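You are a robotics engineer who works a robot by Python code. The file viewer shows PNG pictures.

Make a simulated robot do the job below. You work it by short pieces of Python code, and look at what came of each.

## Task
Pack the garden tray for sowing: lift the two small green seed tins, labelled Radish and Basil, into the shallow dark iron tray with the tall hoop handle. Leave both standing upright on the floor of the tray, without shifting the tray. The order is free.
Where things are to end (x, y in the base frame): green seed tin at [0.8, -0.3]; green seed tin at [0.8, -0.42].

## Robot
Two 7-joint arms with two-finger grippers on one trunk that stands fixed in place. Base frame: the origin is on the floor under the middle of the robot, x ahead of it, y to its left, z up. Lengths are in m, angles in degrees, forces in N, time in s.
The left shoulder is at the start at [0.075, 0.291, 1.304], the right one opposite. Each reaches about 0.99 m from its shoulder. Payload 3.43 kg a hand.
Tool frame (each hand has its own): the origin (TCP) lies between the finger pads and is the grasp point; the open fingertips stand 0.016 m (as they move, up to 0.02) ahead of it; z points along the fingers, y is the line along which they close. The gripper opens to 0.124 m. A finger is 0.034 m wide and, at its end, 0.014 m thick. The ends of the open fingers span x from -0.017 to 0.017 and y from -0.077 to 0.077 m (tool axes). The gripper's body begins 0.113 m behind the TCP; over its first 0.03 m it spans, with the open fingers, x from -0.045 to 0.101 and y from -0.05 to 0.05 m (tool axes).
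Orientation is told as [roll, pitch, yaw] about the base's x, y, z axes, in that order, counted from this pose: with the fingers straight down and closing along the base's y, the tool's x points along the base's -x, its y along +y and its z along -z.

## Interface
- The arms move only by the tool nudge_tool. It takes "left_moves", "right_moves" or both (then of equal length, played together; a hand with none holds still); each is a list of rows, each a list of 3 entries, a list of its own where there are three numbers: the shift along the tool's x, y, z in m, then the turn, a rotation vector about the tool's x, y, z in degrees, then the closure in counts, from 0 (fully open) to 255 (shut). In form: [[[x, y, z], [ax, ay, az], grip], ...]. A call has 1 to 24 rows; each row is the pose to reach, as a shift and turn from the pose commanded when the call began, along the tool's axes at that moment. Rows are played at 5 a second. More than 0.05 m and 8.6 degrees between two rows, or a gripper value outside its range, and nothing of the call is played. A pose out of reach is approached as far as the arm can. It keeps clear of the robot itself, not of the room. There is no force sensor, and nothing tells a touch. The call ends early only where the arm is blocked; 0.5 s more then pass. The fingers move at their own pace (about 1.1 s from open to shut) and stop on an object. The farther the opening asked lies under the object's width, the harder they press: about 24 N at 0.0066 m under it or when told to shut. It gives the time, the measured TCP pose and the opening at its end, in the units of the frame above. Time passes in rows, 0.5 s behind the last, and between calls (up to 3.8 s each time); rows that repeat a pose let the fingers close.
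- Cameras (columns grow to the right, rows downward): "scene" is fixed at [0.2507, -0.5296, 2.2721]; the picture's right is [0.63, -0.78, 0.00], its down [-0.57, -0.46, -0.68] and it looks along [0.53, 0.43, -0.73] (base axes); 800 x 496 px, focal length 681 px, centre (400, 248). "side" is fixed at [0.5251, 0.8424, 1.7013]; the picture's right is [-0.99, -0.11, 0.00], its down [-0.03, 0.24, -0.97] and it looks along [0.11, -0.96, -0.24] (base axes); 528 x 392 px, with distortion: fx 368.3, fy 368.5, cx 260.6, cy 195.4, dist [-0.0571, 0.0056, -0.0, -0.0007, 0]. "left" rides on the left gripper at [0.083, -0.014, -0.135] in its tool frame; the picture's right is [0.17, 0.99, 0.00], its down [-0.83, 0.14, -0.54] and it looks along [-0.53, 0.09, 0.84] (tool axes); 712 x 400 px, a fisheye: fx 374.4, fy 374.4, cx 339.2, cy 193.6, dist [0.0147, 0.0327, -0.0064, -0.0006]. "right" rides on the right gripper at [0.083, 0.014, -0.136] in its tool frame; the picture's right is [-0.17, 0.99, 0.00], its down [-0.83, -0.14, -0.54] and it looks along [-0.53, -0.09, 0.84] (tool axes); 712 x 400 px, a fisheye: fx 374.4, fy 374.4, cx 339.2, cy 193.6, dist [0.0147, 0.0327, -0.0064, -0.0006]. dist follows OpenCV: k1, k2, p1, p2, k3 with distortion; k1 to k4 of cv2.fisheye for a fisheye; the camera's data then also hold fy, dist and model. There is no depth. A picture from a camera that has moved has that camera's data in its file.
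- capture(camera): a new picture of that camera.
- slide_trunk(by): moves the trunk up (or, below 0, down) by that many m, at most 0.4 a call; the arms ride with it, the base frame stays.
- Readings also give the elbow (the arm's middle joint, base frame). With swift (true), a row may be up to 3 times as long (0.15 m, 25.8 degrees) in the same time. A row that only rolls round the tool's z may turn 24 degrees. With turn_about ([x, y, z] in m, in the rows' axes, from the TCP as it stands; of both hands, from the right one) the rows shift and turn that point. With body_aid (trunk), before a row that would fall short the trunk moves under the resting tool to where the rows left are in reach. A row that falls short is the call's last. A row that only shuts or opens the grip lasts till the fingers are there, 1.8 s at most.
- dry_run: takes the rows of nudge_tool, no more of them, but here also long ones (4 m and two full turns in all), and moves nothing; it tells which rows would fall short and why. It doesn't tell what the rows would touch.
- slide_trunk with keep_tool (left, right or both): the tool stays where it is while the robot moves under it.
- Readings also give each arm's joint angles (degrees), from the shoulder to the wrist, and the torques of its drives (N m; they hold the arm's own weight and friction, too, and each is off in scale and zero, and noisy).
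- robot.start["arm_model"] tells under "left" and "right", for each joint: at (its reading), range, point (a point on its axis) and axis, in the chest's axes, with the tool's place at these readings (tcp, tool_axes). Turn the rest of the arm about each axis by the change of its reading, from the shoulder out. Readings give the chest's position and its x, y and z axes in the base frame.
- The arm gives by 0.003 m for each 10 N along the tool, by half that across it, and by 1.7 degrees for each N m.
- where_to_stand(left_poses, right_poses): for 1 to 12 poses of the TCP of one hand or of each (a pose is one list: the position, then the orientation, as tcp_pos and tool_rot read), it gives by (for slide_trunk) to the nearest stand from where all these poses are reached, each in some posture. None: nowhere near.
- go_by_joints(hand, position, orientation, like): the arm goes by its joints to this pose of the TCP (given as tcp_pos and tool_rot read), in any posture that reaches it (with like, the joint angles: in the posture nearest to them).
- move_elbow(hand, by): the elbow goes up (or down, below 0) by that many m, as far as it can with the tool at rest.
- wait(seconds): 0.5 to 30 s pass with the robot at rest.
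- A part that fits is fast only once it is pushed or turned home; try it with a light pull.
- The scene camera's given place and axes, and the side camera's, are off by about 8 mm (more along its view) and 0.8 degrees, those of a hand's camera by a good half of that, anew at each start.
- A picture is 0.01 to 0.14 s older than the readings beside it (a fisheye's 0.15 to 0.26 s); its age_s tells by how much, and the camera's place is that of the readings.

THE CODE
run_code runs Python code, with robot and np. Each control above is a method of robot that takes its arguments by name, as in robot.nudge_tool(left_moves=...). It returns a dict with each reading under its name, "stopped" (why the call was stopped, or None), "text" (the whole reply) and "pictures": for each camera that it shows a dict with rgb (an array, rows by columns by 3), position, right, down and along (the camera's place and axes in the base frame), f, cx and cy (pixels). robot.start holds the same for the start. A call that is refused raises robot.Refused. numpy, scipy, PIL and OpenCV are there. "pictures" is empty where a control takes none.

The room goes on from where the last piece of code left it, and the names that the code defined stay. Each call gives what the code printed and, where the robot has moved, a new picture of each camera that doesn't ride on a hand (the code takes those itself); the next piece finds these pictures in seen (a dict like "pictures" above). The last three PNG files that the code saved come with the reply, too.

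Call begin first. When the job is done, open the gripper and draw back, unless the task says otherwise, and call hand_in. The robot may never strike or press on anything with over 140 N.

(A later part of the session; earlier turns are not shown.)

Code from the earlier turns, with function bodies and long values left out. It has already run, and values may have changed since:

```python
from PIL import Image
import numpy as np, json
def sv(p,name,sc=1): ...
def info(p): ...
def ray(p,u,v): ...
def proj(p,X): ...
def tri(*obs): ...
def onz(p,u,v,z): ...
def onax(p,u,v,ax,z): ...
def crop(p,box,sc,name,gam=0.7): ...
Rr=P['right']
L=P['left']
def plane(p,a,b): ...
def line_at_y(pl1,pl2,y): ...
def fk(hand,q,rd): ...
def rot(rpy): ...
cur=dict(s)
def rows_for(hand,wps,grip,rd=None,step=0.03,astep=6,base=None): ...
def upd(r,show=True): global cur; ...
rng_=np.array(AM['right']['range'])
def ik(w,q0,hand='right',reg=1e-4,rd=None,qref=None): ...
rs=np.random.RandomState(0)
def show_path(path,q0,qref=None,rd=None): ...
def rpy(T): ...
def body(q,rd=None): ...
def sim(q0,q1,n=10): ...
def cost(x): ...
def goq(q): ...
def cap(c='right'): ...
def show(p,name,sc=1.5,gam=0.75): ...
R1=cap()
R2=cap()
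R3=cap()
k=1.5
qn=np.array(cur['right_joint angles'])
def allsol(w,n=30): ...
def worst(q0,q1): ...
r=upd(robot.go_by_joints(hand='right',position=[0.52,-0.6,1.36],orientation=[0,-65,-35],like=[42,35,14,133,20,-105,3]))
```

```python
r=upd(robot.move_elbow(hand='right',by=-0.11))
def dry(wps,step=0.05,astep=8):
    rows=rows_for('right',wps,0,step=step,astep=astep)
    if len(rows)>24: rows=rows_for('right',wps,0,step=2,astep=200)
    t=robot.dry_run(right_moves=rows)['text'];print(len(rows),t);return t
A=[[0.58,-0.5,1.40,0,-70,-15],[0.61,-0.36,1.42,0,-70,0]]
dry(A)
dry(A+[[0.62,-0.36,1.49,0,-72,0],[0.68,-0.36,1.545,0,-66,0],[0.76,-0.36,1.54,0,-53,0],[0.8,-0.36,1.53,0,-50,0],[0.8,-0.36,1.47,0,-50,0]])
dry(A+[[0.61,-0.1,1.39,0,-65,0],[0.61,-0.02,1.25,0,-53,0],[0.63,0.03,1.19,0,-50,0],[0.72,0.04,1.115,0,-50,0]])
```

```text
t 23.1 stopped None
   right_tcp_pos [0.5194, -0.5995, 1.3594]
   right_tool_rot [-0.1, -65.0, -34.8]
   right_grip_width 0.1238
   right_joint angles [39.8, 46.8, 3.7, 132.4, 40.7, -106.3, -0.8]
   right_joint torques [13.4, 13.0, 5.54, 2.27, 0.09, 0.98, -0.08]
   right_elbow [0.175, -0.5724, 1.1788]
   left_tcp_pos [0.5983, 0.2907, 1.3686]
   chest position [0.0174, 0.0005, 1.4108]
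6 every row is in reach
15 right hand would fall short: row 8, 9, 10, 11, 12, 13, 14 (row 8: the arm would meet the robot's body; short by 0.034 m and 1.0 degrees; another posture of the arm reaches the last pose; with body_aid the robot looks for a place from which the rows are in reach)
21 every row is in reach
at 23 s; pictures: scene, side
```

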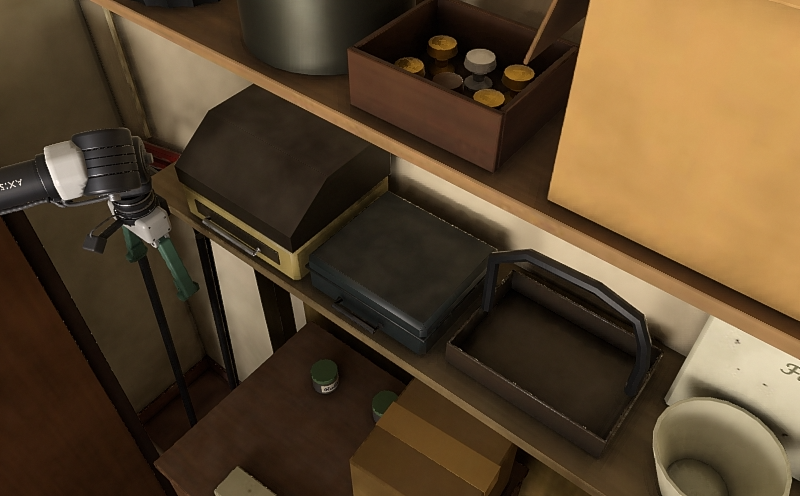

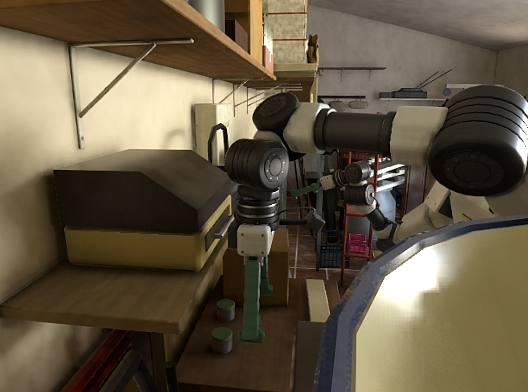

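```python
A=[[0.58,-0.5,1.40,0,-70,-15],[0.61,-0.36,1.42,0,-72,0]]
for pc,pf in ((-78,-50),(-78,-55),(-85,-50),(-85,-55),(-85,-60)):
    print(pc,pf)
    dry(A+[[0.62,-0.36,1.49,0,pc,0],[0.68,-0.36,1.54,0,pc+5,0],[0.76,-0.36,1.53,0,pf-8,0],[0.8,-0.36,1.52,0,pf-2,0],[0.8,-0.36,1.47,0,pf,0]])
```

```text
-78 -50
15 every row is in reach
-78 -55
15 every row is in reach
-85 -50
16 every row is in reach
-85 -55
16 every row is in reach
-85 -60
15 every row is in reach
at 23 s; pictures: scene, side
```

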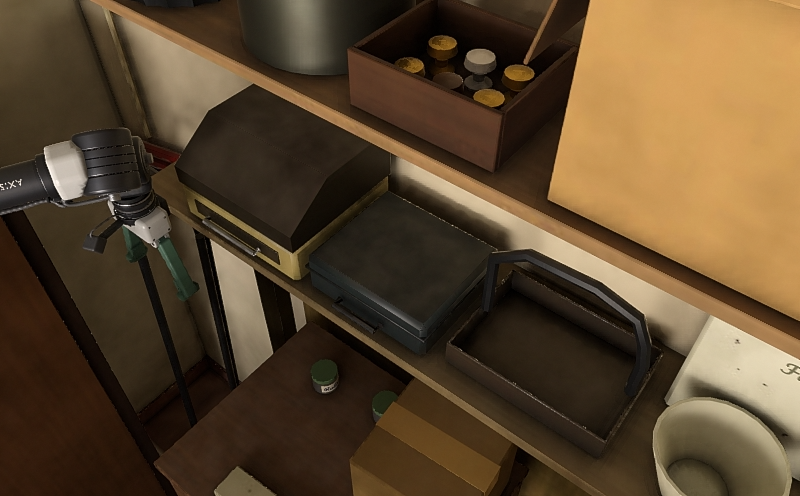

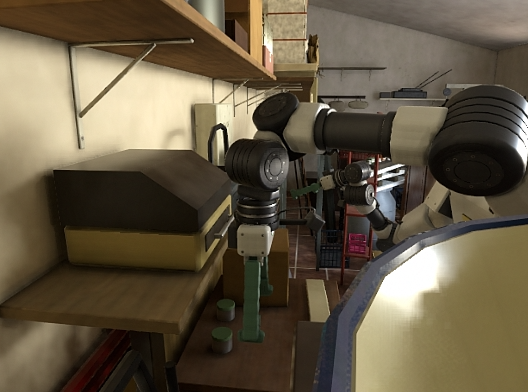

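```python
GR=0
def mv(wps,grip=None,step=0.025,astep=5,hold=0,verbose=True):
    global GR
    if grip is not None: GR=grip
    rows=rows_for('right',wps,GR,step=step,astep=astep)
    rows+= [rows[-1]]*hold
    assert len(rows)<=24,len(rows)
    t=robot.dry_run(right_moves=rows)['text']
    if 'every row' not in t: print('NOT RUN',t); raise RuntimeError(t)
    r=robot.nudge_tool(right_moves=rows);upd(r,False)
    print('t',r['time_s'],r['stopped'],cur['right_tcp_pos'],cur['right_tool_rot'],'w',cur['right_grip_width'],'\n   q',cur['right_joint angles'],'elb',cur['right_elbow'],'tq',cur['right_joint torques'])
    if r['stopped'] or 'out of reach' in r['text']: print(r['text']); raise RuntimeError('stopped')
    return r
mv([[0.58,-0.5,1.41,0,-72,-15],[0.61,-0.40,1.44,0,-77,0]])
mv([[0.62,-0.42,1.50,0,-79,0],[0.66,-0.42,1.56,0,-78,0]])
R5=cap();show(R5,'a.png')
mv([[0.70,-0.30,1.59,0,-74,0]])
R6=cap();show(R6,'b.png')
```

```text
t 25.8 None [0.6095, -0.4003, 1.4408] [0.6, -76.9, -0.6] w 0.1238 
   q [60.9, 12.9, 0.9, 130.8, 51.3, -104.6, -44.3] elb [0.3264, -0.3759, 1.1697] tq [19.55, 2.1, 1.41, 1.49, -0.49, 0.74, -0.07]
t 27.4 None [0.6598, -0.419, 1.561] [-2.1, -78.0, 2.1] w 0.1238 
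   q [80.8, 11.5, 2.3, 113.0, 48.0, -105.9, -47.1] elb [0.3934, -0.367, 1.2785] tq [23.41, 0.13, -0.3, 0.9, -0.45, 0.76, -0.03]
t 29.1 None [0.7021, -0.3003, 1.59] [1.0, -74.2, -1.4] w 0.1238 
   q [89.1, 11.3, -18.4, 103.7, 46.7, -104.2, -26.6] elb [0.4084, -0.3562, 1.3287] tq [24.2, -1.71, 3.4, 1.47, -0.27, 0.89, -0.17]
at 29 s; pictures: scene, side, a.png, b.png
```

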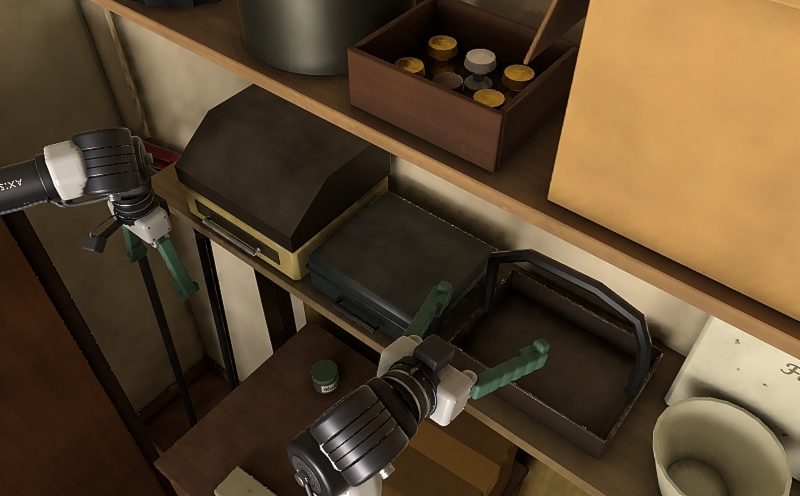

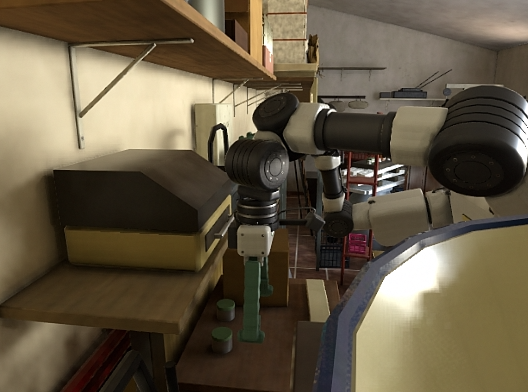

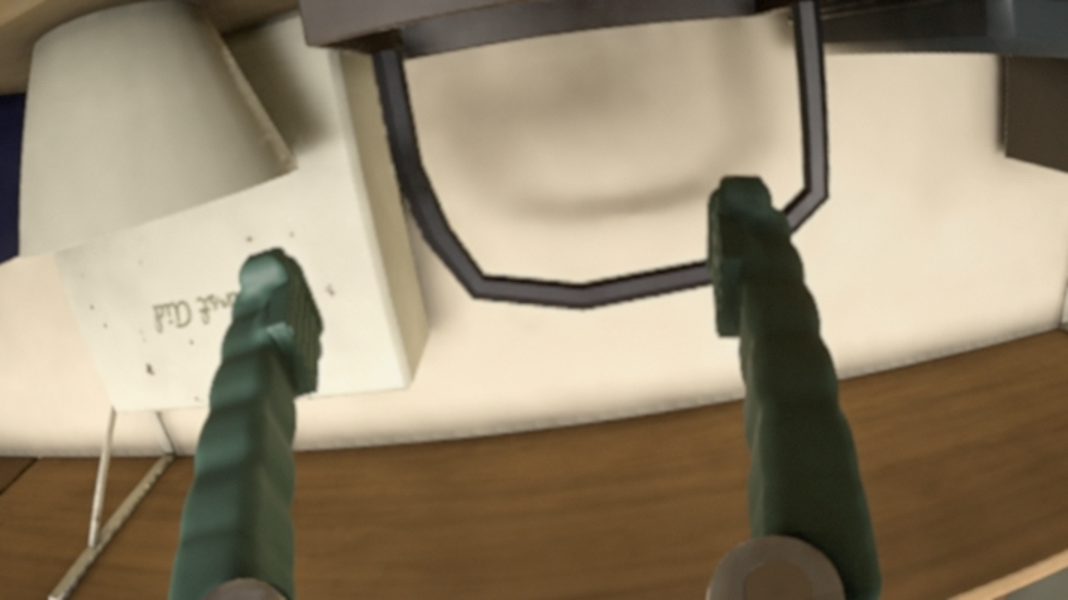

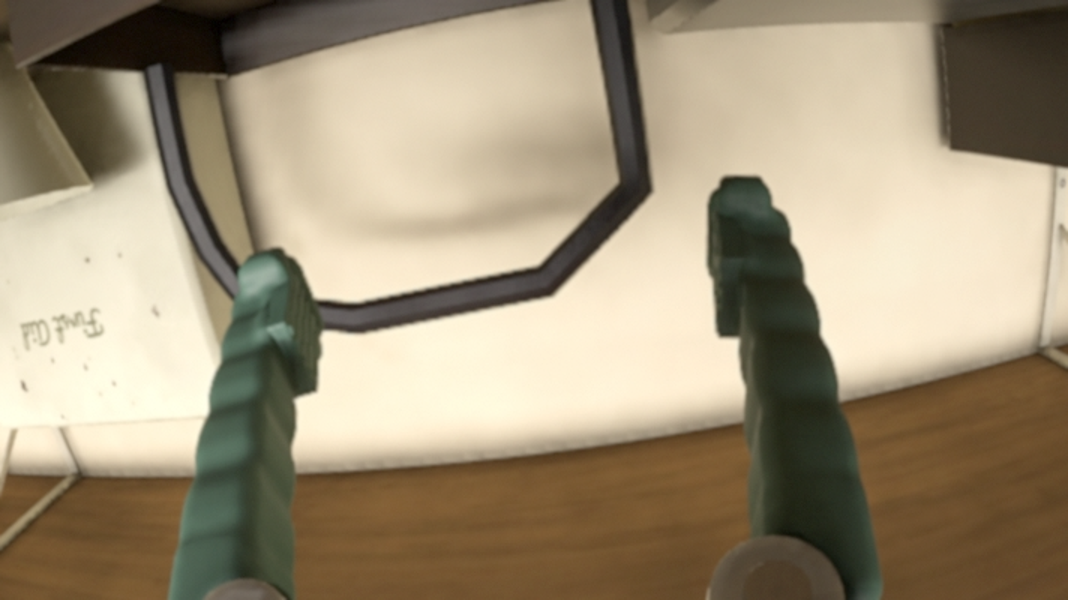

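```python
mv([[0.745,-0.345,1.57,0,-62,0]])
R7=cap();crop(R7,(0,0,712,200),2.2,'a.png',0.5);crop(R6,(0,0,712,200),2.2,'b.png',0.5)
print('rim FR',tri((R5,305/k,45/k),(R6,17/k,66/k),(R2,410/k,437/k),(R3,548/k,276/k)))
print('rim BR',tri((R5,406/k,58/k),(R6,225/k,77/k)))
print('handle',tri((R5,582/k,296/k),(R6,360/k,318/k),(R3,580/k,505/k)),tri((R5,815/k,192/k),(R6,636/k,185/k)),tri((R6,546/k,281/k),(R3,683/k,534/k)),tri((R5,480/k,287/k),(R3,518/k,462/k)))
```

```text
t 30.1 None [0.7458, -0.3452, 1.5687] [0.0, -61.9, 0.6] w 0.1238 
   q [94.1, 8.6, -9.6, 87.2, 42.4, -107.1, -34.6] elb [0.4171, -0.3466, 1.3656] tq [25.54, -1.41, 1.41, 2.94, -0.25, 0.83, -0.04]
rim FR (array([ 0.7195, -0.4847,  1.4752]), [0.0016, 0.0015, 0.0014, 0.0008])
rim BR (array([ 0.893 , -0.4836,  1.4736]), [0.0003, 0.0003])
handle (array([ 0.8116, -0.3912,  1.6275]), [0.001, 0.0004, 0.0007]) (array([ 0.8166, -0.244 ,  1.5833]), [0.0009, 0.0009]) (array([ 0.8207, -0.2938,  1.624 ]), [0.0006, 0.0006]) (array([ 0.8138, -0.4507,  1.6138]), [0.0012, 0.0012])
at 30 s; pictures: scene, side, a.png, b.png
```

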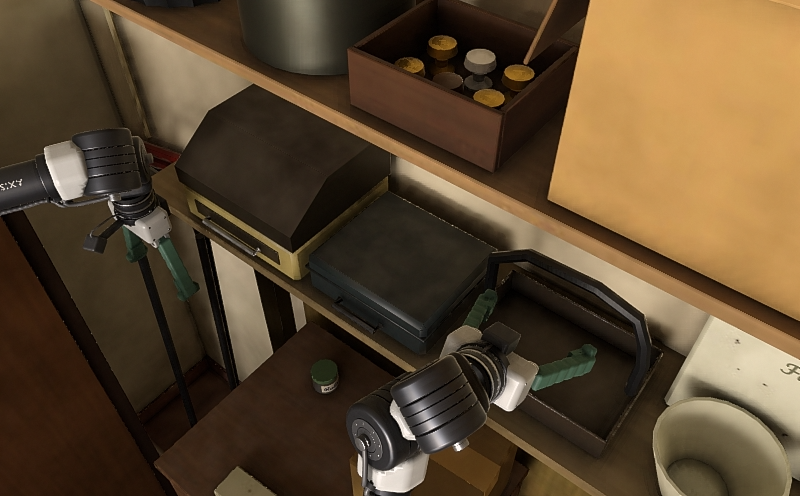

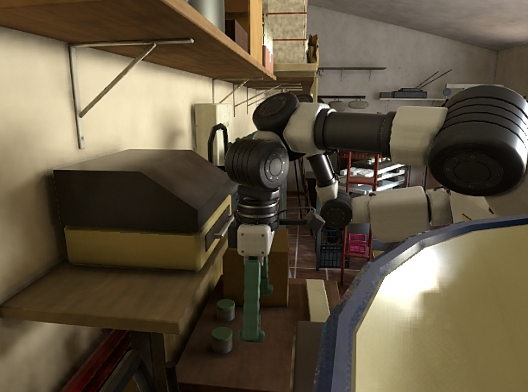

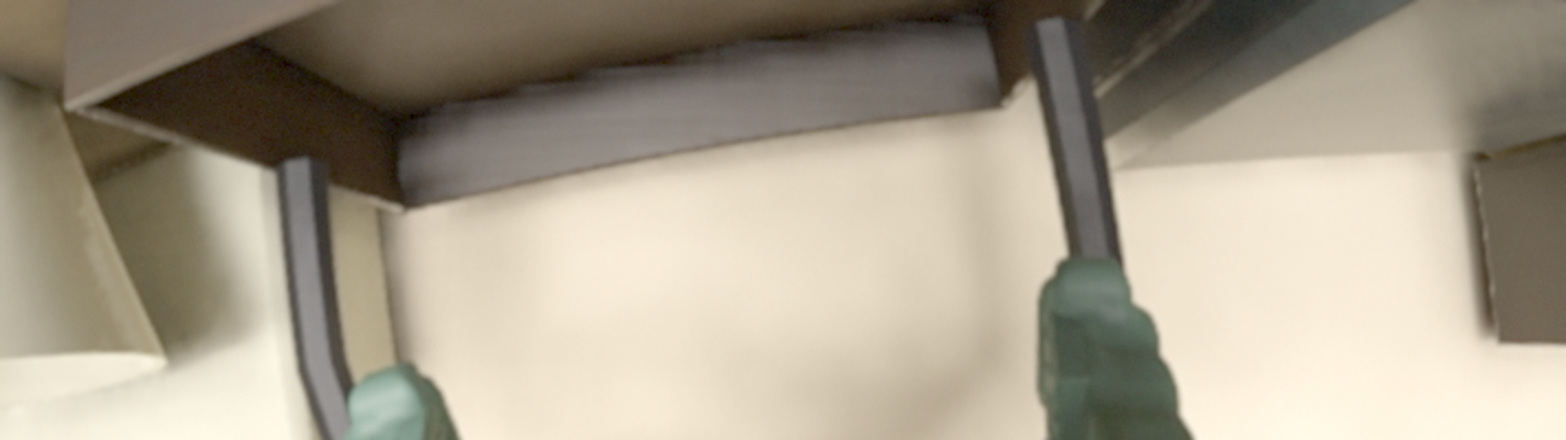

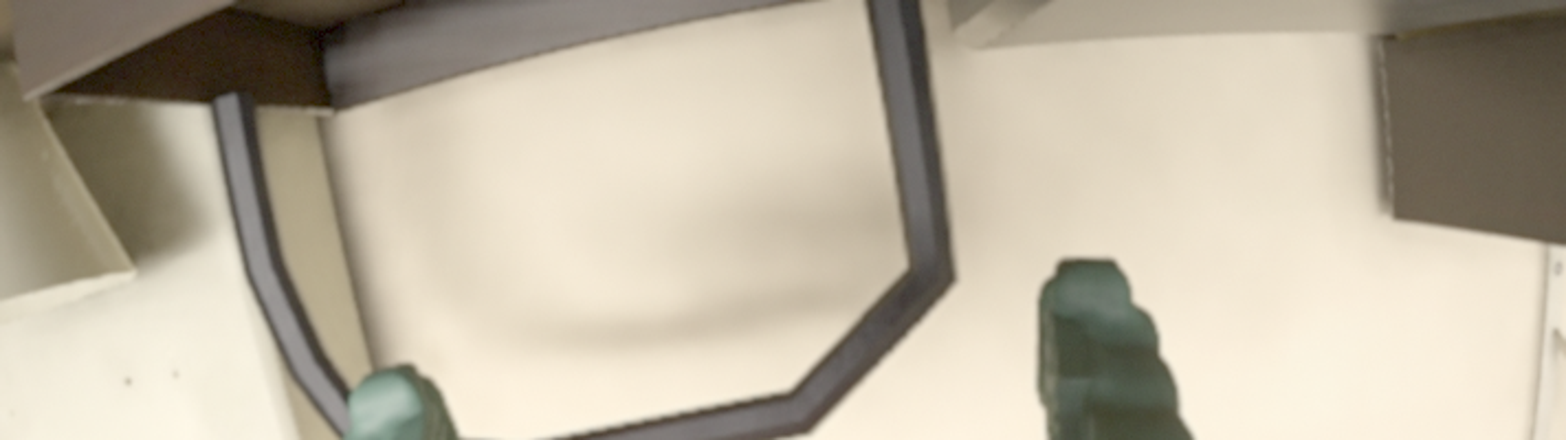

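```python
k2=2.2
a=tri((R7,404/k2,208/k2),(R6,333/k2,112/k2),(R5,406/k,58/k));print('rim BR',a)
print('rim FR',tri((R7,65/k2,108/k2),(R6,25/k2,97/k2),(R5,305/k,45/k)))
print('floor BR',onax(R7,397/k2,120/k2,0,a[0][0]),onax(R6,322/k2,34/k2,0,a[0][0]), 'rim BL',onax(R7,1002/k2,105/k2,0,a[0][0]),'floor BL',onax(R7,987/k2,13/k2,0,a[0][0]))
print('floor right edge',onax(R7,250/k2,40/k2,1,a[0][1]),onax(R6,235/k2,7/k2,1,a[0][1]))
print('handle foot R',tri((R7,303/k2,160/k2),(R6,232/k2,95/k2)),'L',onax(R7,1055/k2,20/k2,0,0.812))
print('shelf edge',[onz(R2,u/k,v/k,1.428) for u,v in[(421,362),(700,390)]])
mv([[0.68,-0.34,1.55,0,-74,0],[0.62,-0.34,1.50,0,-79,0],[0.605,-0.30,1.42,0,-74,0]])
mv([[0.605,-0.08,1.39,0,-68,0],[0.605,-0.02,1.30,0,-60,0]])
R8=cap();show(R8,'a.png')
```

```text
rim BR (array([ 0.8964, -0.4837,  1.4727]), [0.0011, 0.0001, 0.0011])
rim FR (array([ 0.7223, -0.4872,  1.4737]), [0.0001, 0.0009, 0.0008])
floor BR [ 0.8964 -0.4827  1.433 ] [ 0.8964 -0.4827  1.4348] rim BL [ 0.8964 -0.24    1.4714] floor BL [ 0.8964 -0.2381  1.4322]
floor right edge [ 0.7947 -0.4837  1.4329] [ 0.8317 -0.4837  1.4318]
handle foot R (array([ 0.8075, -0.474 ,  1.473 ]), [0.0, 0.0]) L [ 0.812  -0.2437  1.4704]
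shelf edge [array([ 0.6969, -0.4825,  1.428 ]), array([ 0.6852, -0.2939,  1.428 ])]
t 32.7 None [0.6026, -0.3001, 1.4197] [0.1, -74.4, -0.3] w 0.1238 
   q [62.1, 26.6, -26.1, 135.2, 44.7, -102.5, -8.3] elb [0.3125, -0.4528, 1.1886] tq [17.9, 1.87, 5.61, 1.38, -0.01, 0.91, -0.08]
t 36.2 None [0.6068, -0.0206, 1.2998] [-0.1, -59.5, -0.1] w 0.1238 
   q [78.4, 9.1, -65.3, 115.2, 21.1, -109.9, 45.5] elb [0.3837, -0.3231, 1.2434] tq [22.12, -4.52, 8.64, 2.41, 0.72, 0.68, -0.12]
at 36 s; pictures: scene, side, a.png
```

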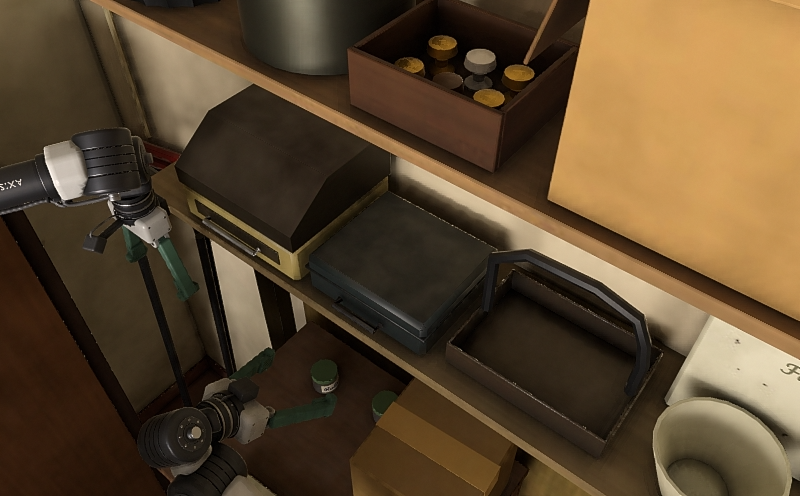

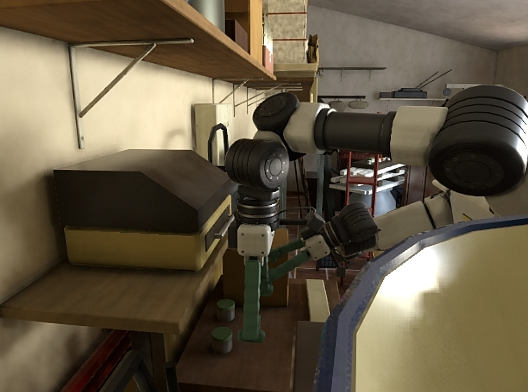

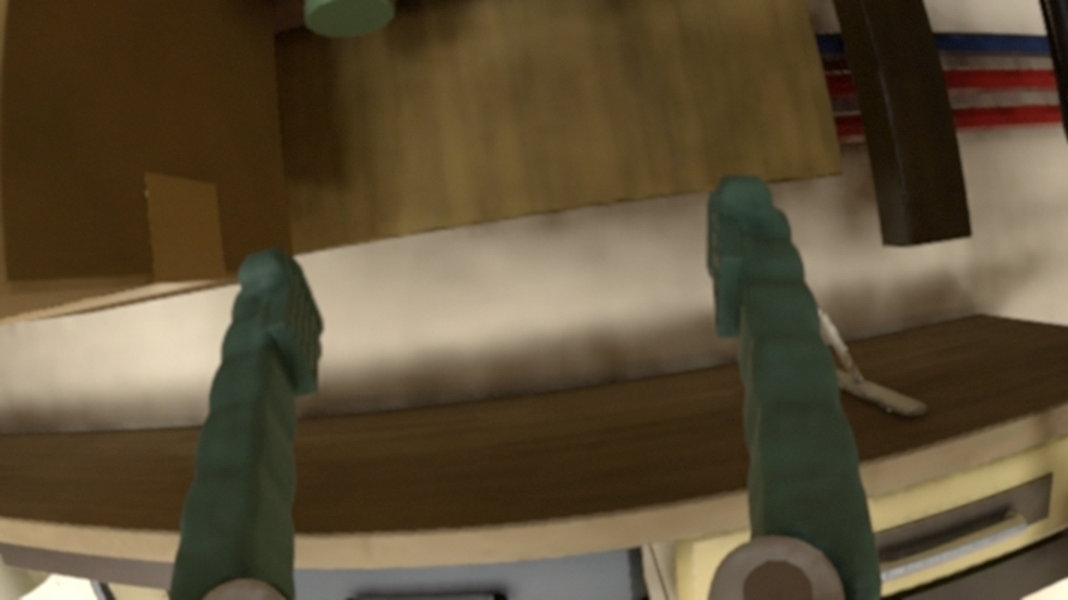

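```python
mv([[0.61,-0.04,1.21,0,-51,0]])
R9=cap();show(R9,'a.png',2)
mv([[0.62,0.035,1.17,0,-50,0]])
R10=cap();show(R10,'b.png',2)
```

```text
t 37.4 None [0.6094, -0.0412, 1.211] [0.5, -51.0, -0.3] w 0.1238 
   q [67.7, 10.7, -62.3, 113.2, 24.8, -105.7, 38.8] elb [0.3527, -0.3369, 1.1861] tq [20.92, -5.14, 7.83, 3.82, 0.66, 0.62, -0.03]
t 38.8 None [0.6199, 0.0358, 1.1704] [-0.8, -50.2, 0.9] w 0.1238 
   q [69.0, 2.3, -68.5, 100.4, 23.7, -100.7, 44.6] elb [0.3535, -0.2758, 1.1886] tq [21.6, -7.84, 8.11, 4.34, 0.79, 0.64, -0.19]
at 39 s; pictures: scene, side, a.png, b.png
```

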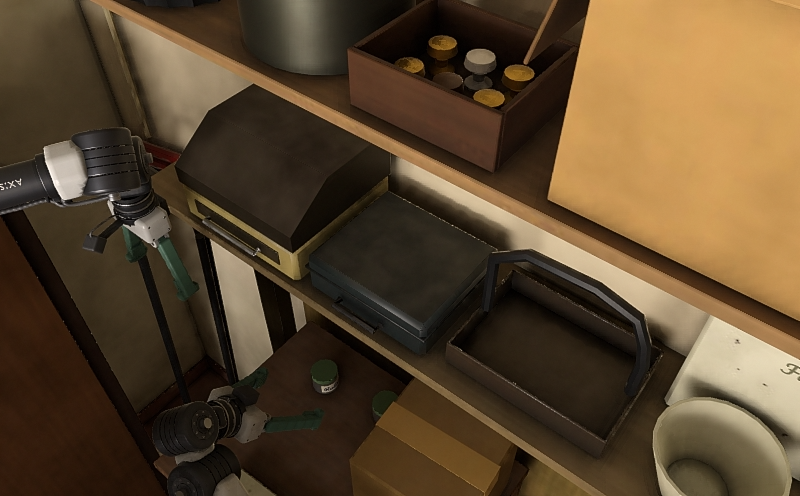

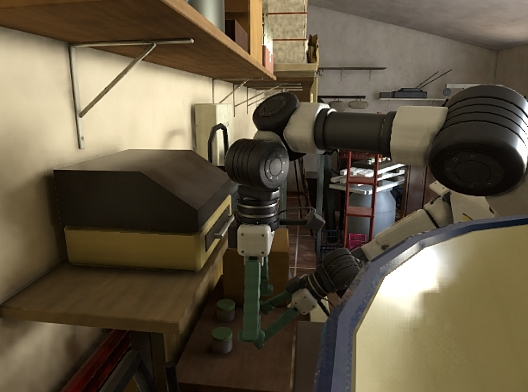

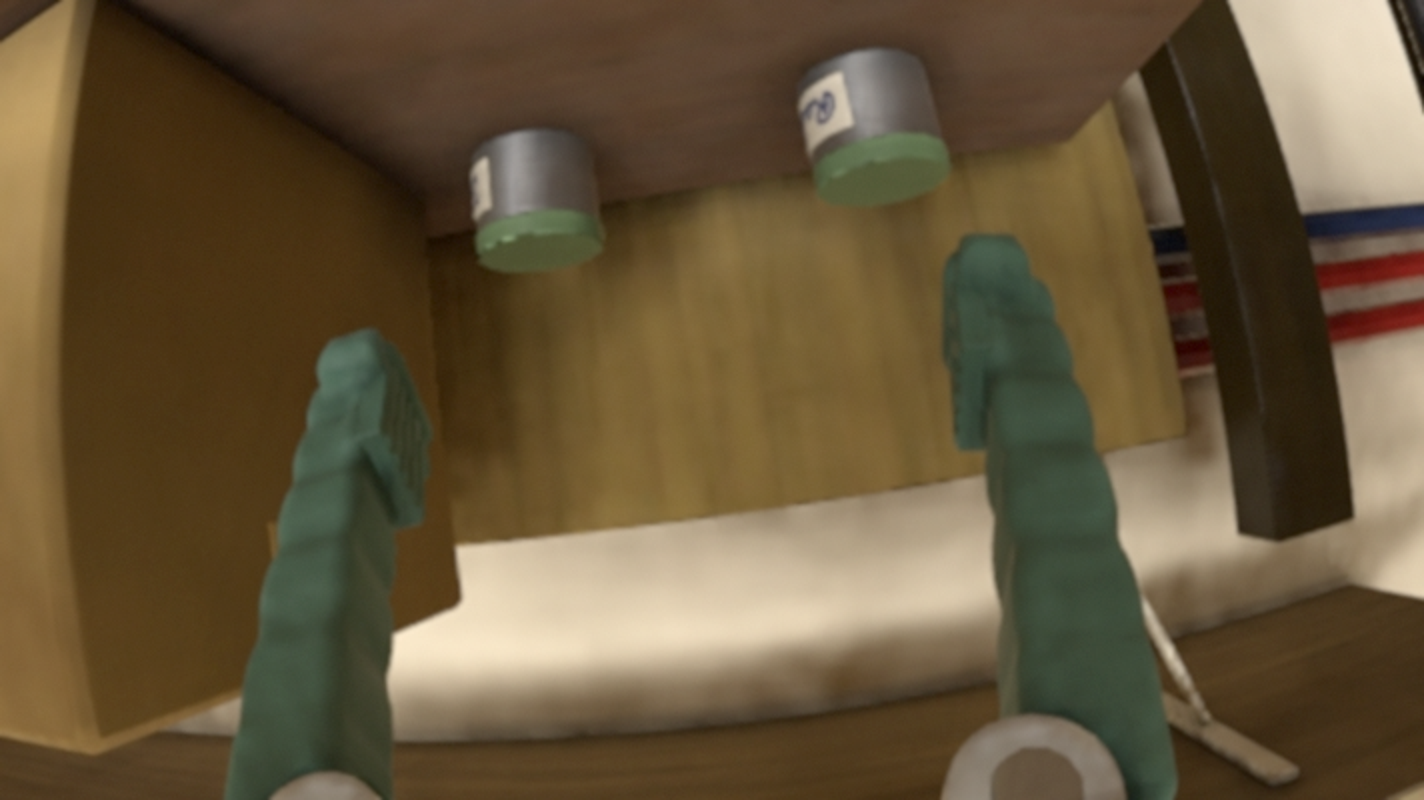

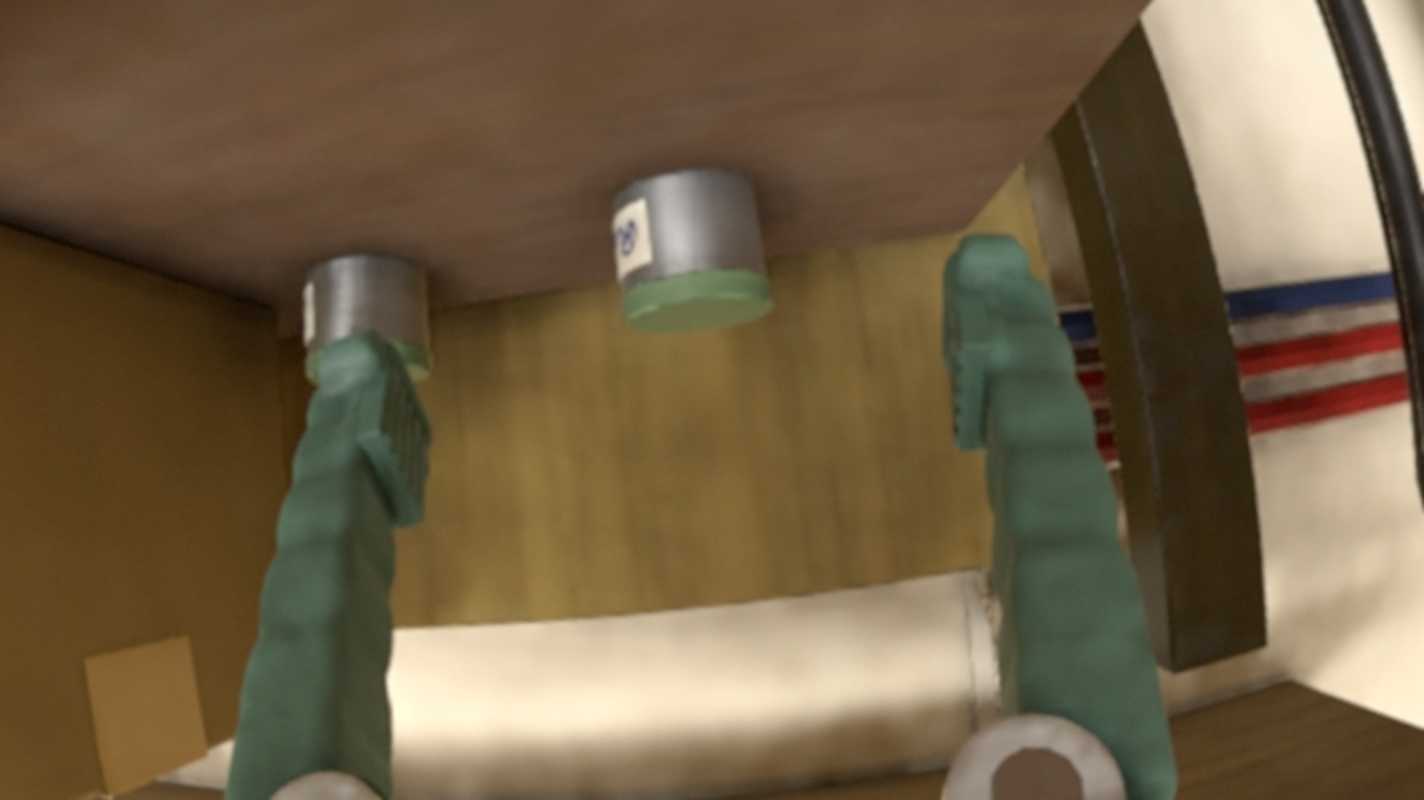

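```python
tA=tri((R9,882/2,181/2),(R10,699/2,314/2),(R1,828/k,275/k),(R2,960/k,165/k),(Rr,903/k,374/k));print('A',tA, tri((R9,882/2,181/2),(R10,699/2,314/2)))
print('A label corner',tri((R9,841/2,70/2),(R10,644/2,197/2)))
tB=tri((R9,540/2,251/2),(R8,350/k,13/k),(R10,368/2,370/2));print('B',tB)
zt_=tA[0][2]
print('B on z',onz(R9,540/2,251/2,zt_),onz(R8,350/k,13/k,zt_))
for p,u1,v1,u2,v2,c in[(R9,815,187,949,168,tA[0]),(R10,624,318,773,303,tA[0]),(R9,476,256,604,243,tB[0])]:
    o,d1=ray(p,u1/2,v1/2);_,d2=ray(p,u2/2,v2/2);print('diam',2*np.linalg.norm(c-o)*np.sin(np.arccos(d1@d2)/2))
print('box bottom left',tri((R9,425/2,200/2),(R10,275/2,308/2)),'table corner',tri((R9,1068/2,140/2),(R10,965/2,232/2),(L,313/k,376/k)))
from PIL import ImageDraw
def overlay(p,cyls,name,box=None,sc=3,gam=0.75):
    a=(255*(p['rgb']/255.)**gam).astype(np.uint8);box=box or (0,0,a.shape[1],a.shape[0])
    im=Image.fromarray(a).crop(box);im=im.resize((int(im.width*sc),int(im.height*sc)),Image.BICUBIC);d=ImageDraw.Draw(im)
    t=np.linspace(0,2*np.pi,40)
    for x,y,z,r in cyls:
        uv=(proj(p,np.c_[x+r*np.cos(t),y+r*np.sin(t),np.full(40,z)])+0.5-np.array(box[:2]))*sc
        d.line([tuple(q) for q in uv],fill=(255,0,0),width=1)
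    im.save(name)
cy=[(*tA[0],0.026),(*tA[0][:2],1.082,0.025),(*tB[0],0.026),(*tB[0][:2],1.082,0.025)]
overlay(R9,cy,'a.png',(200,0,520,170),4);overlay(R10,cy,'b.png',(120,60,440,230),4)
```

```text
A (array([0.7185, 0.0352, 1.1327]), [0.0027, 0.0029, 0.0034, 0.0031, 0.004]) (array([0.7157, 0.0367, 1.1356]), [0.0003, 0.0003])
A label corner (array([0.6902, 0.0252, 1.1004]), [0.0002, 0.0002])
B (array([ 0.7354, -0.1004,  1.1348]), [0.0009, 0.0004, 0.0009])
B on z [ 0.7432 -0.1016  1.1327] [ 0.7398 -0.1021  1.1327]
diam 0.051524669943486395
diam 0.05251021301862956
diam 0.052422804249779735
box bottom left (array([ 0.7425, -0.1528,  1.0979]), [0.0008, 0.0008]) table corner (array([0.8201, 0.1726, 1.0853]), [0.0013, 0.0017, 0.0006])
at 39 s; pictures: a.png, b.png
```

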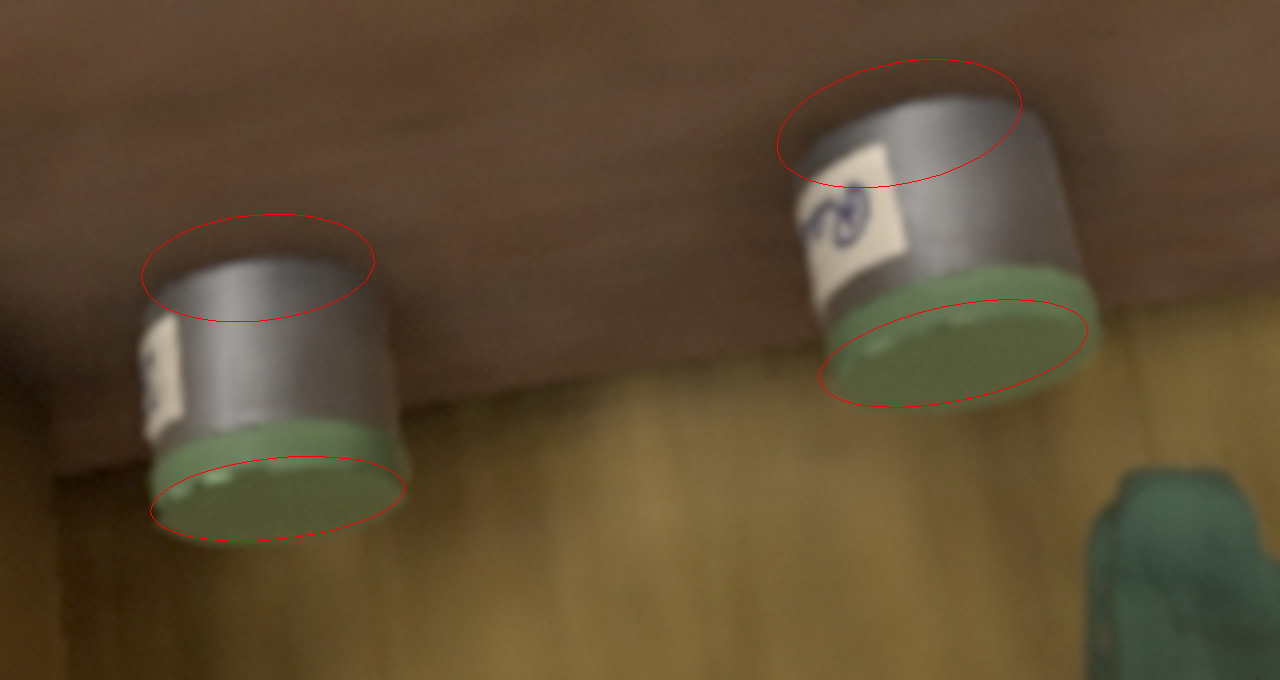

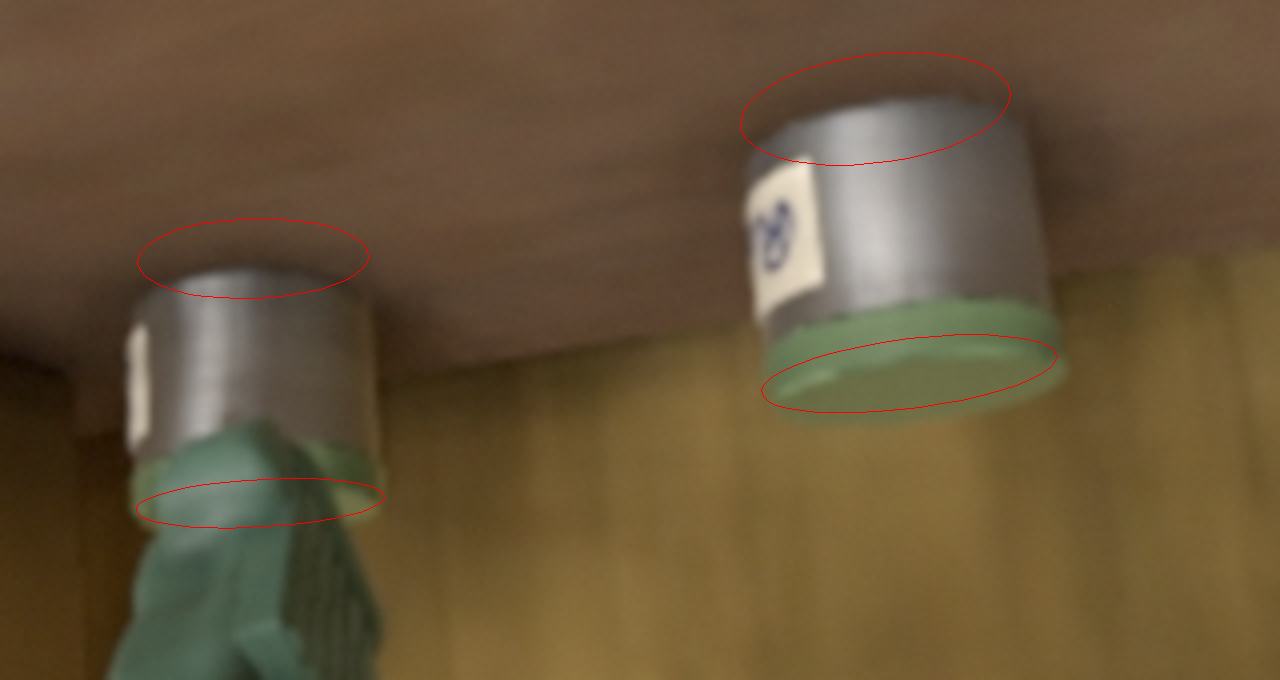

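```python
mv([[0.685,0.0365,1.152,0,-50,0]],grip=80,step=0.015,hold=3)
R11=cap()
cy=[(0.716,0.0365,1.136,0.026),(0.716,0.0365,1.092,0.025),(0.736,-0.1,1.136,0.026),(0.736,-0.1,1.092,0.025)]
def tcp_overlay(p,name,cyls,box=(150,40,560,300),sc=3):
    overlay(p,cyls,name,box,sc);im=Image.open(name);d=ImageDraw.Draw(im)
    T=rot(cur['right_tool_rot']);c=np.array(cur['right_tcp_pos']);w=cur['right_grip_width']/2
    for sgn in(-1,1):
        pts=[c+T@np.array(v) for v in[(-.017,sgn*w,-.018),(.017,sgn*w,-.018),(.017,sgn*w,.018),(-.017,sgn*w,.018),(-.017,sgn*w,-.018)]]
        uv=(proj(p,pts)+0.5-np.array(box[:2]))*sc;d.line([tuple(q) for q in uv],fill=(0,255,255))
    im.save(name)
tcp_overlay(R11,'a.png',cy)
```

```text
t 40.5 None [0.6854, 0.0382, 1.152] [0.2, -49.9, -0.6] w 0.085 
   q [66.2, -1.8, -60.5, 87.8, 21.7, -90.0, 39.2] elb [0.3485, -0.2516, 1.1792] tq [22.18, -8.83, 6.57, 5.62, 0.82, 0.64, 0.0]
at 41 s; pictures: scene, side, a.png
```

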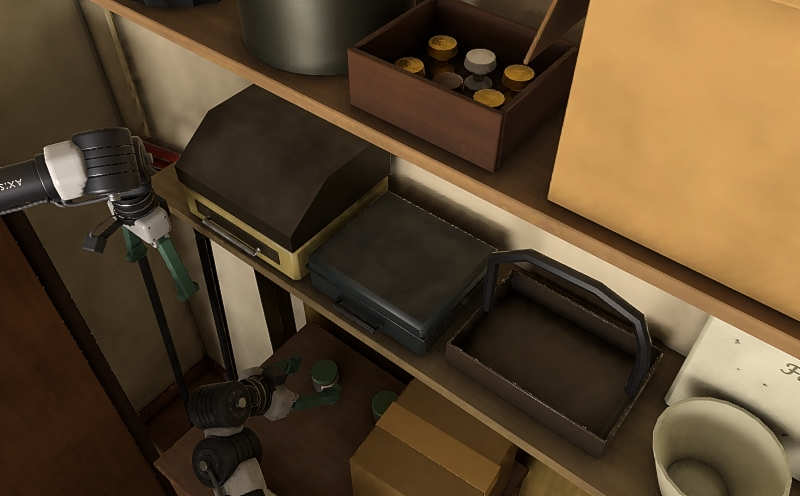

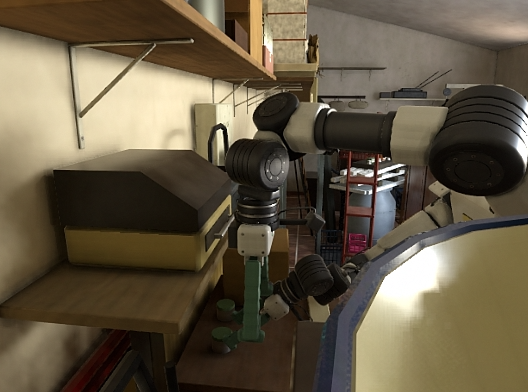

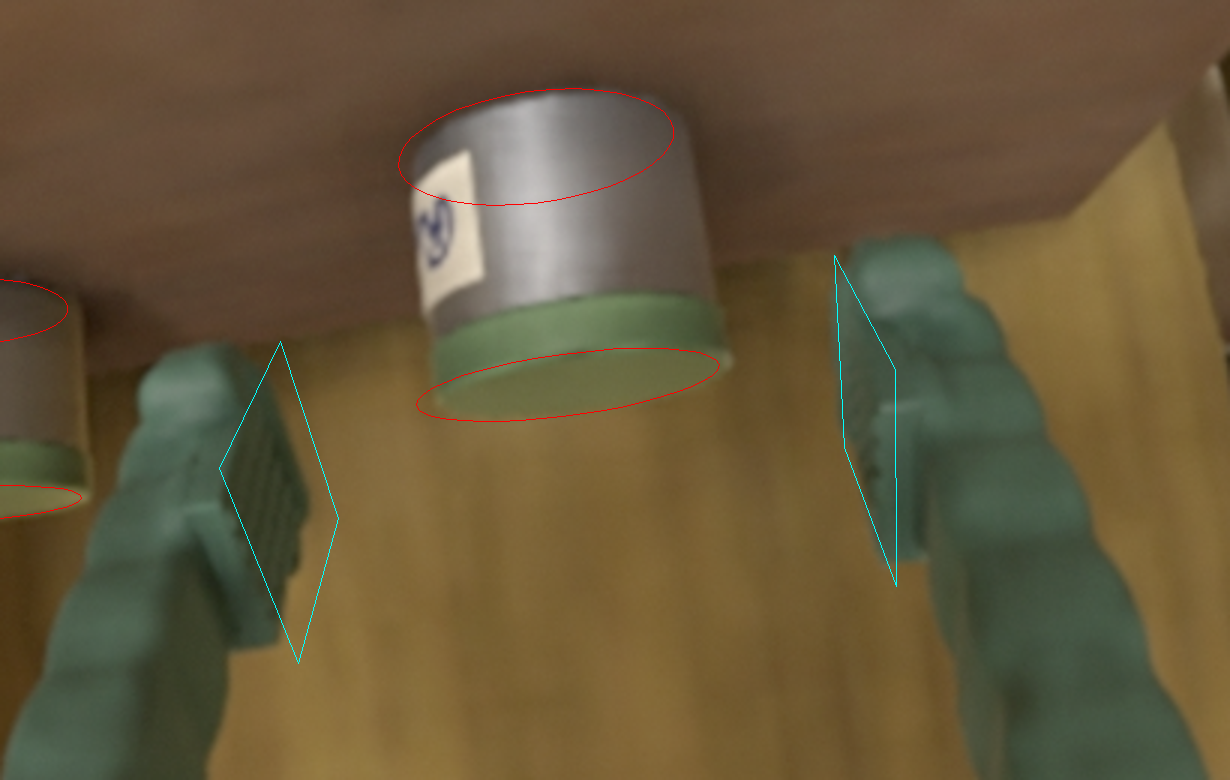

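```python
mv([[0.716,0.0395,1.125,0,-50,0]],step=0.008,hold=1)
R12=cap()
cy=[(0.716,0.0385,1.136,0.026),(0.716,0.0385,1.092,0.025)]
tcp_overlay(R12,'a.png',cy)
crop(cap('side'),(190,290,300,380),9,'b.png',0.6)
crop(cap('left'),(0,80,200,280),5,'c.png',0.55)
```

```text
t 42.2 None [0.7158, 0.0383, 1.1243] [0.1, -49.9, -0.1] w 0.085 
   q [64.4, -3.8, -56.9, 80.3, 19.7, -82.6, 37.5] elb [0.3394, -0.2375, 1.1722] tq [22.31, -9.19, 6.04, 5.7, 0.91, 0.73, -0.03]
at 42 s; pictures: scene, side, a.png, b.png, c.png
```

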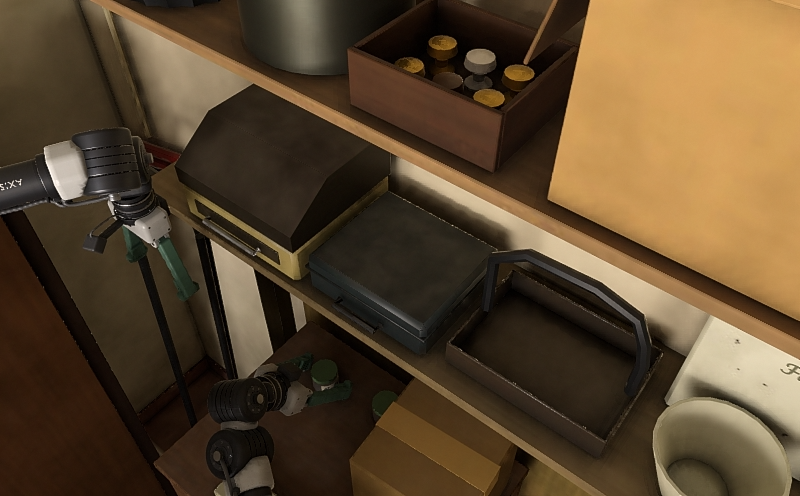

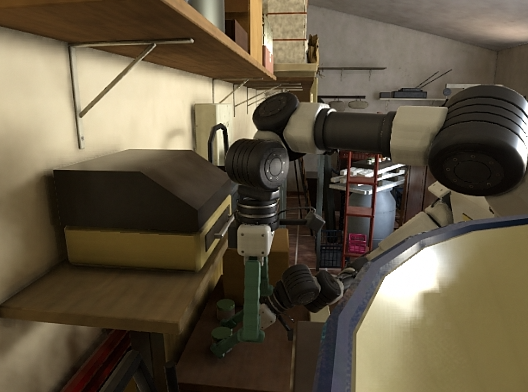

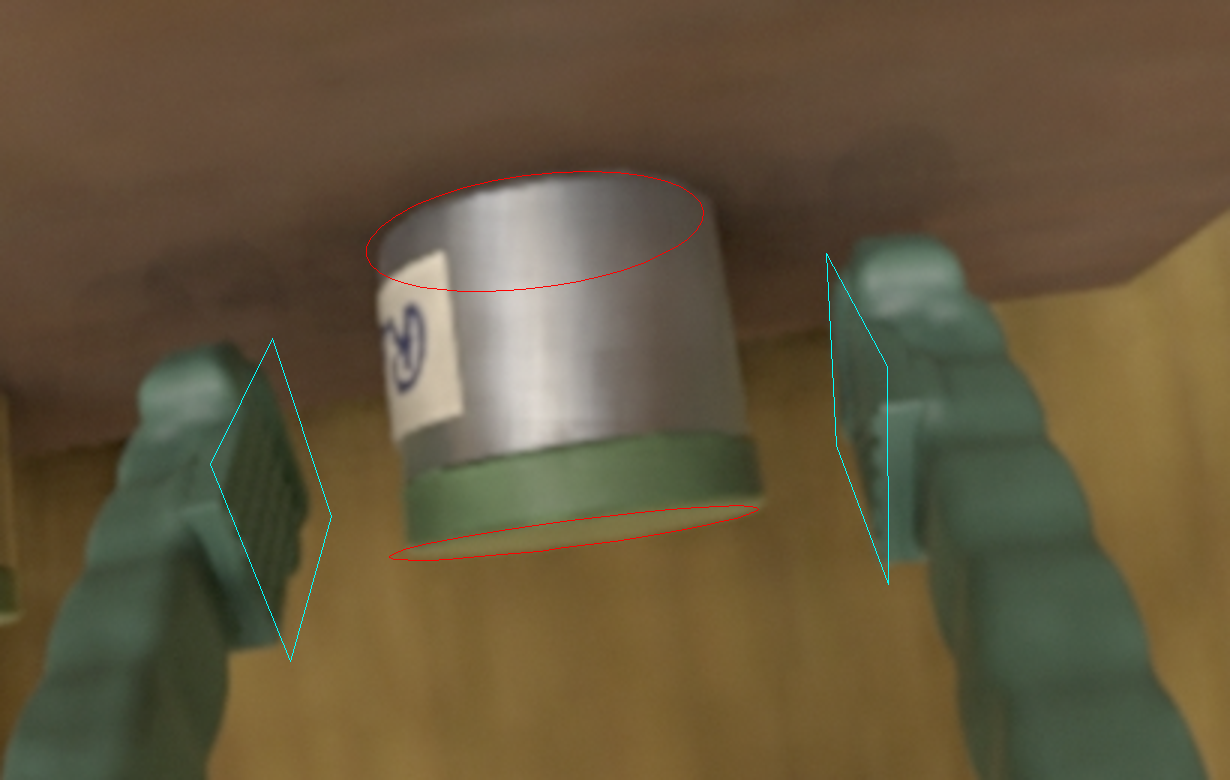

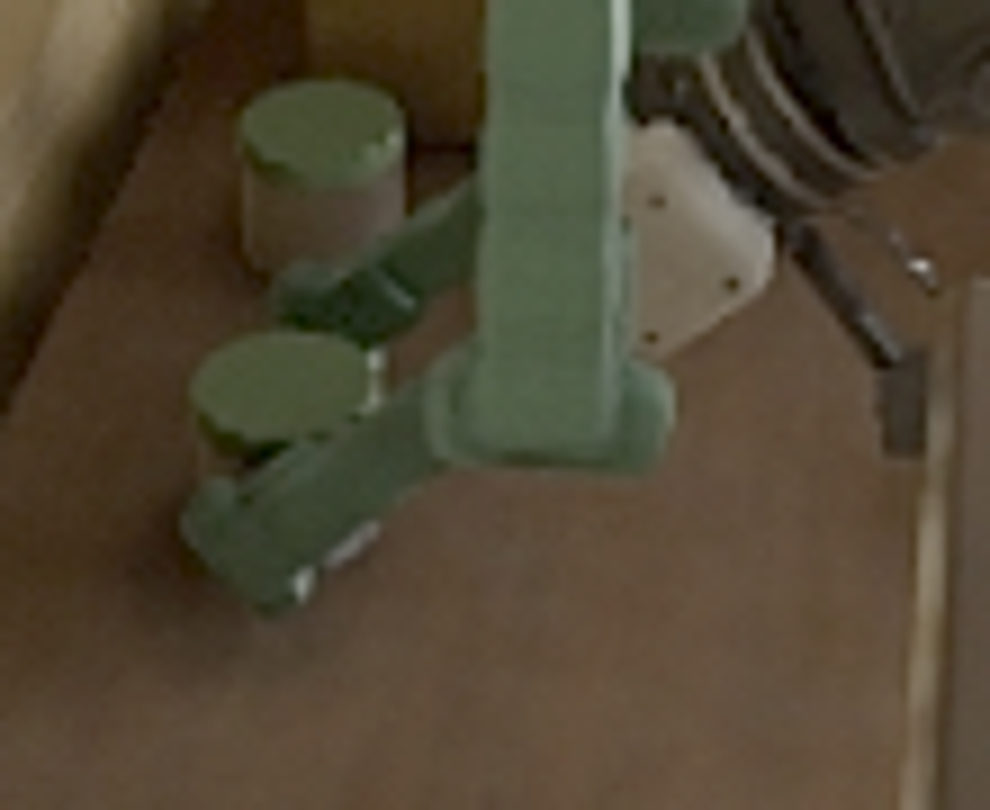

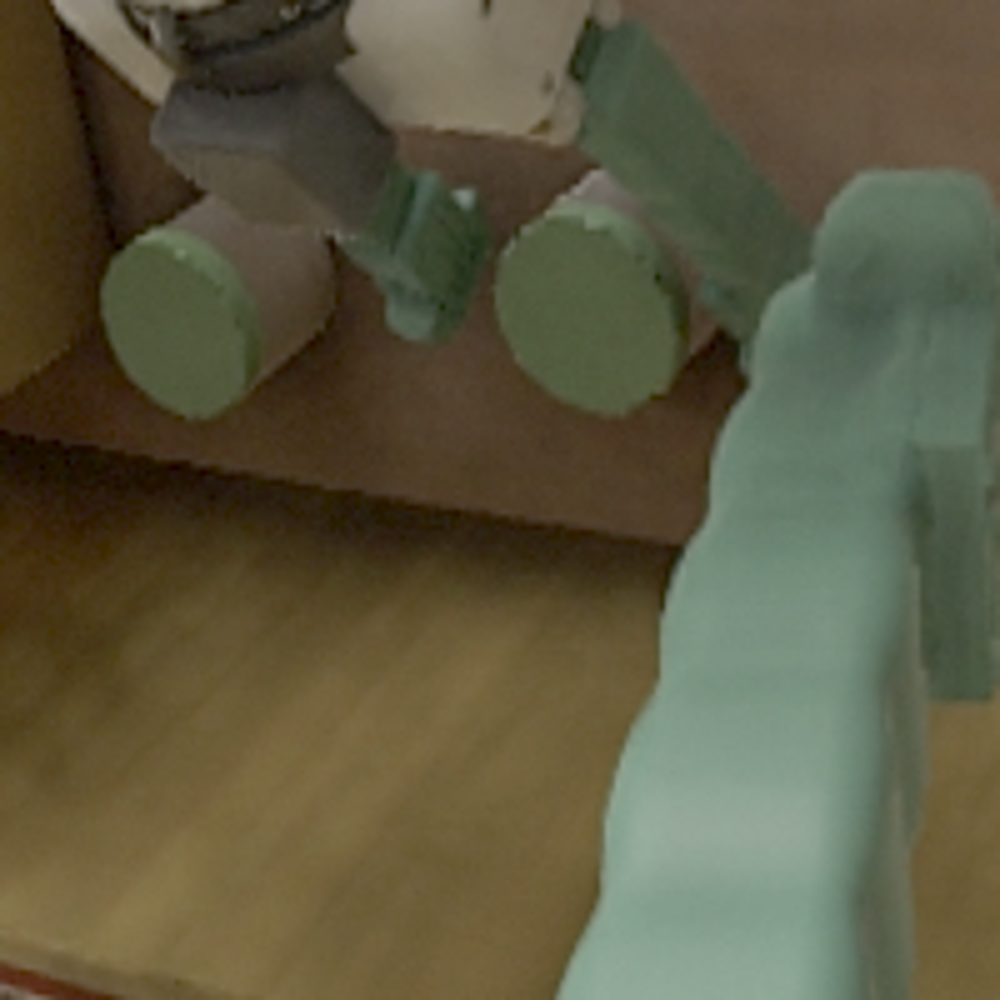

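```python
mv([[0.7175,0.040,1.124,0,-50,0]],step=0.008)
def grip(c,n=3):
    global GR
    GR=c;r=robot.nudge_tool(right_moves=[[[0,0,0],[0,0,0],c]]*n);upd(r,False);print('grip',cur['right_grip_width'],cur['right_tcp_pos'],cur['right_tool_rot'],r['stopped'])
grip(135,2);grip(175,3)
gA=(np.array(cur['right_tcp_pos']),list(cur['right_tool_rot']))
R13=cap();tcp_overlay(R13,'a.png',cy)
mv([[0.712,0.040,1.16,0,-50,0]],step=0.012)
R14=cap();tcp_overlay(R14,'b.png',[])
```

```text
t 42.8 None [0.7169, 0.0413, 1.1244] [0.1, -49.9, -0.1] w 0.085 
   q [64.6, -4.3, -56.9, 79.4, 19.7, -82.3, 37.5] elb [0.3379, -0.235, 1.1715] tq [22.96, -8.66, 6.48, 6.0, 0.84, 0.53, -0.12]
grip 0.0582 [0.718, 0.0412, 1.1244] [0.2, -50.0, -0.1] None
grip 0.0494 [0.7181, 0.0411, 1.1244] [0.3, -50.0, -0.1] None
t 46.0 None [0.711, 0.0405, 1.1605] [-0.3, -50.2, 0.3] w 0.0494 
   q [66.9, -4.2, -56.4, 82.6, 19.6, -87.0, 36.7] elb [0.3491, -0.2341, 1.1863] tq [24.4, -8.98, 6.36, 5.92, 0.95, 0.73, -0.05]
at 46 s; pictures: scene, side, a.png, b.png
```

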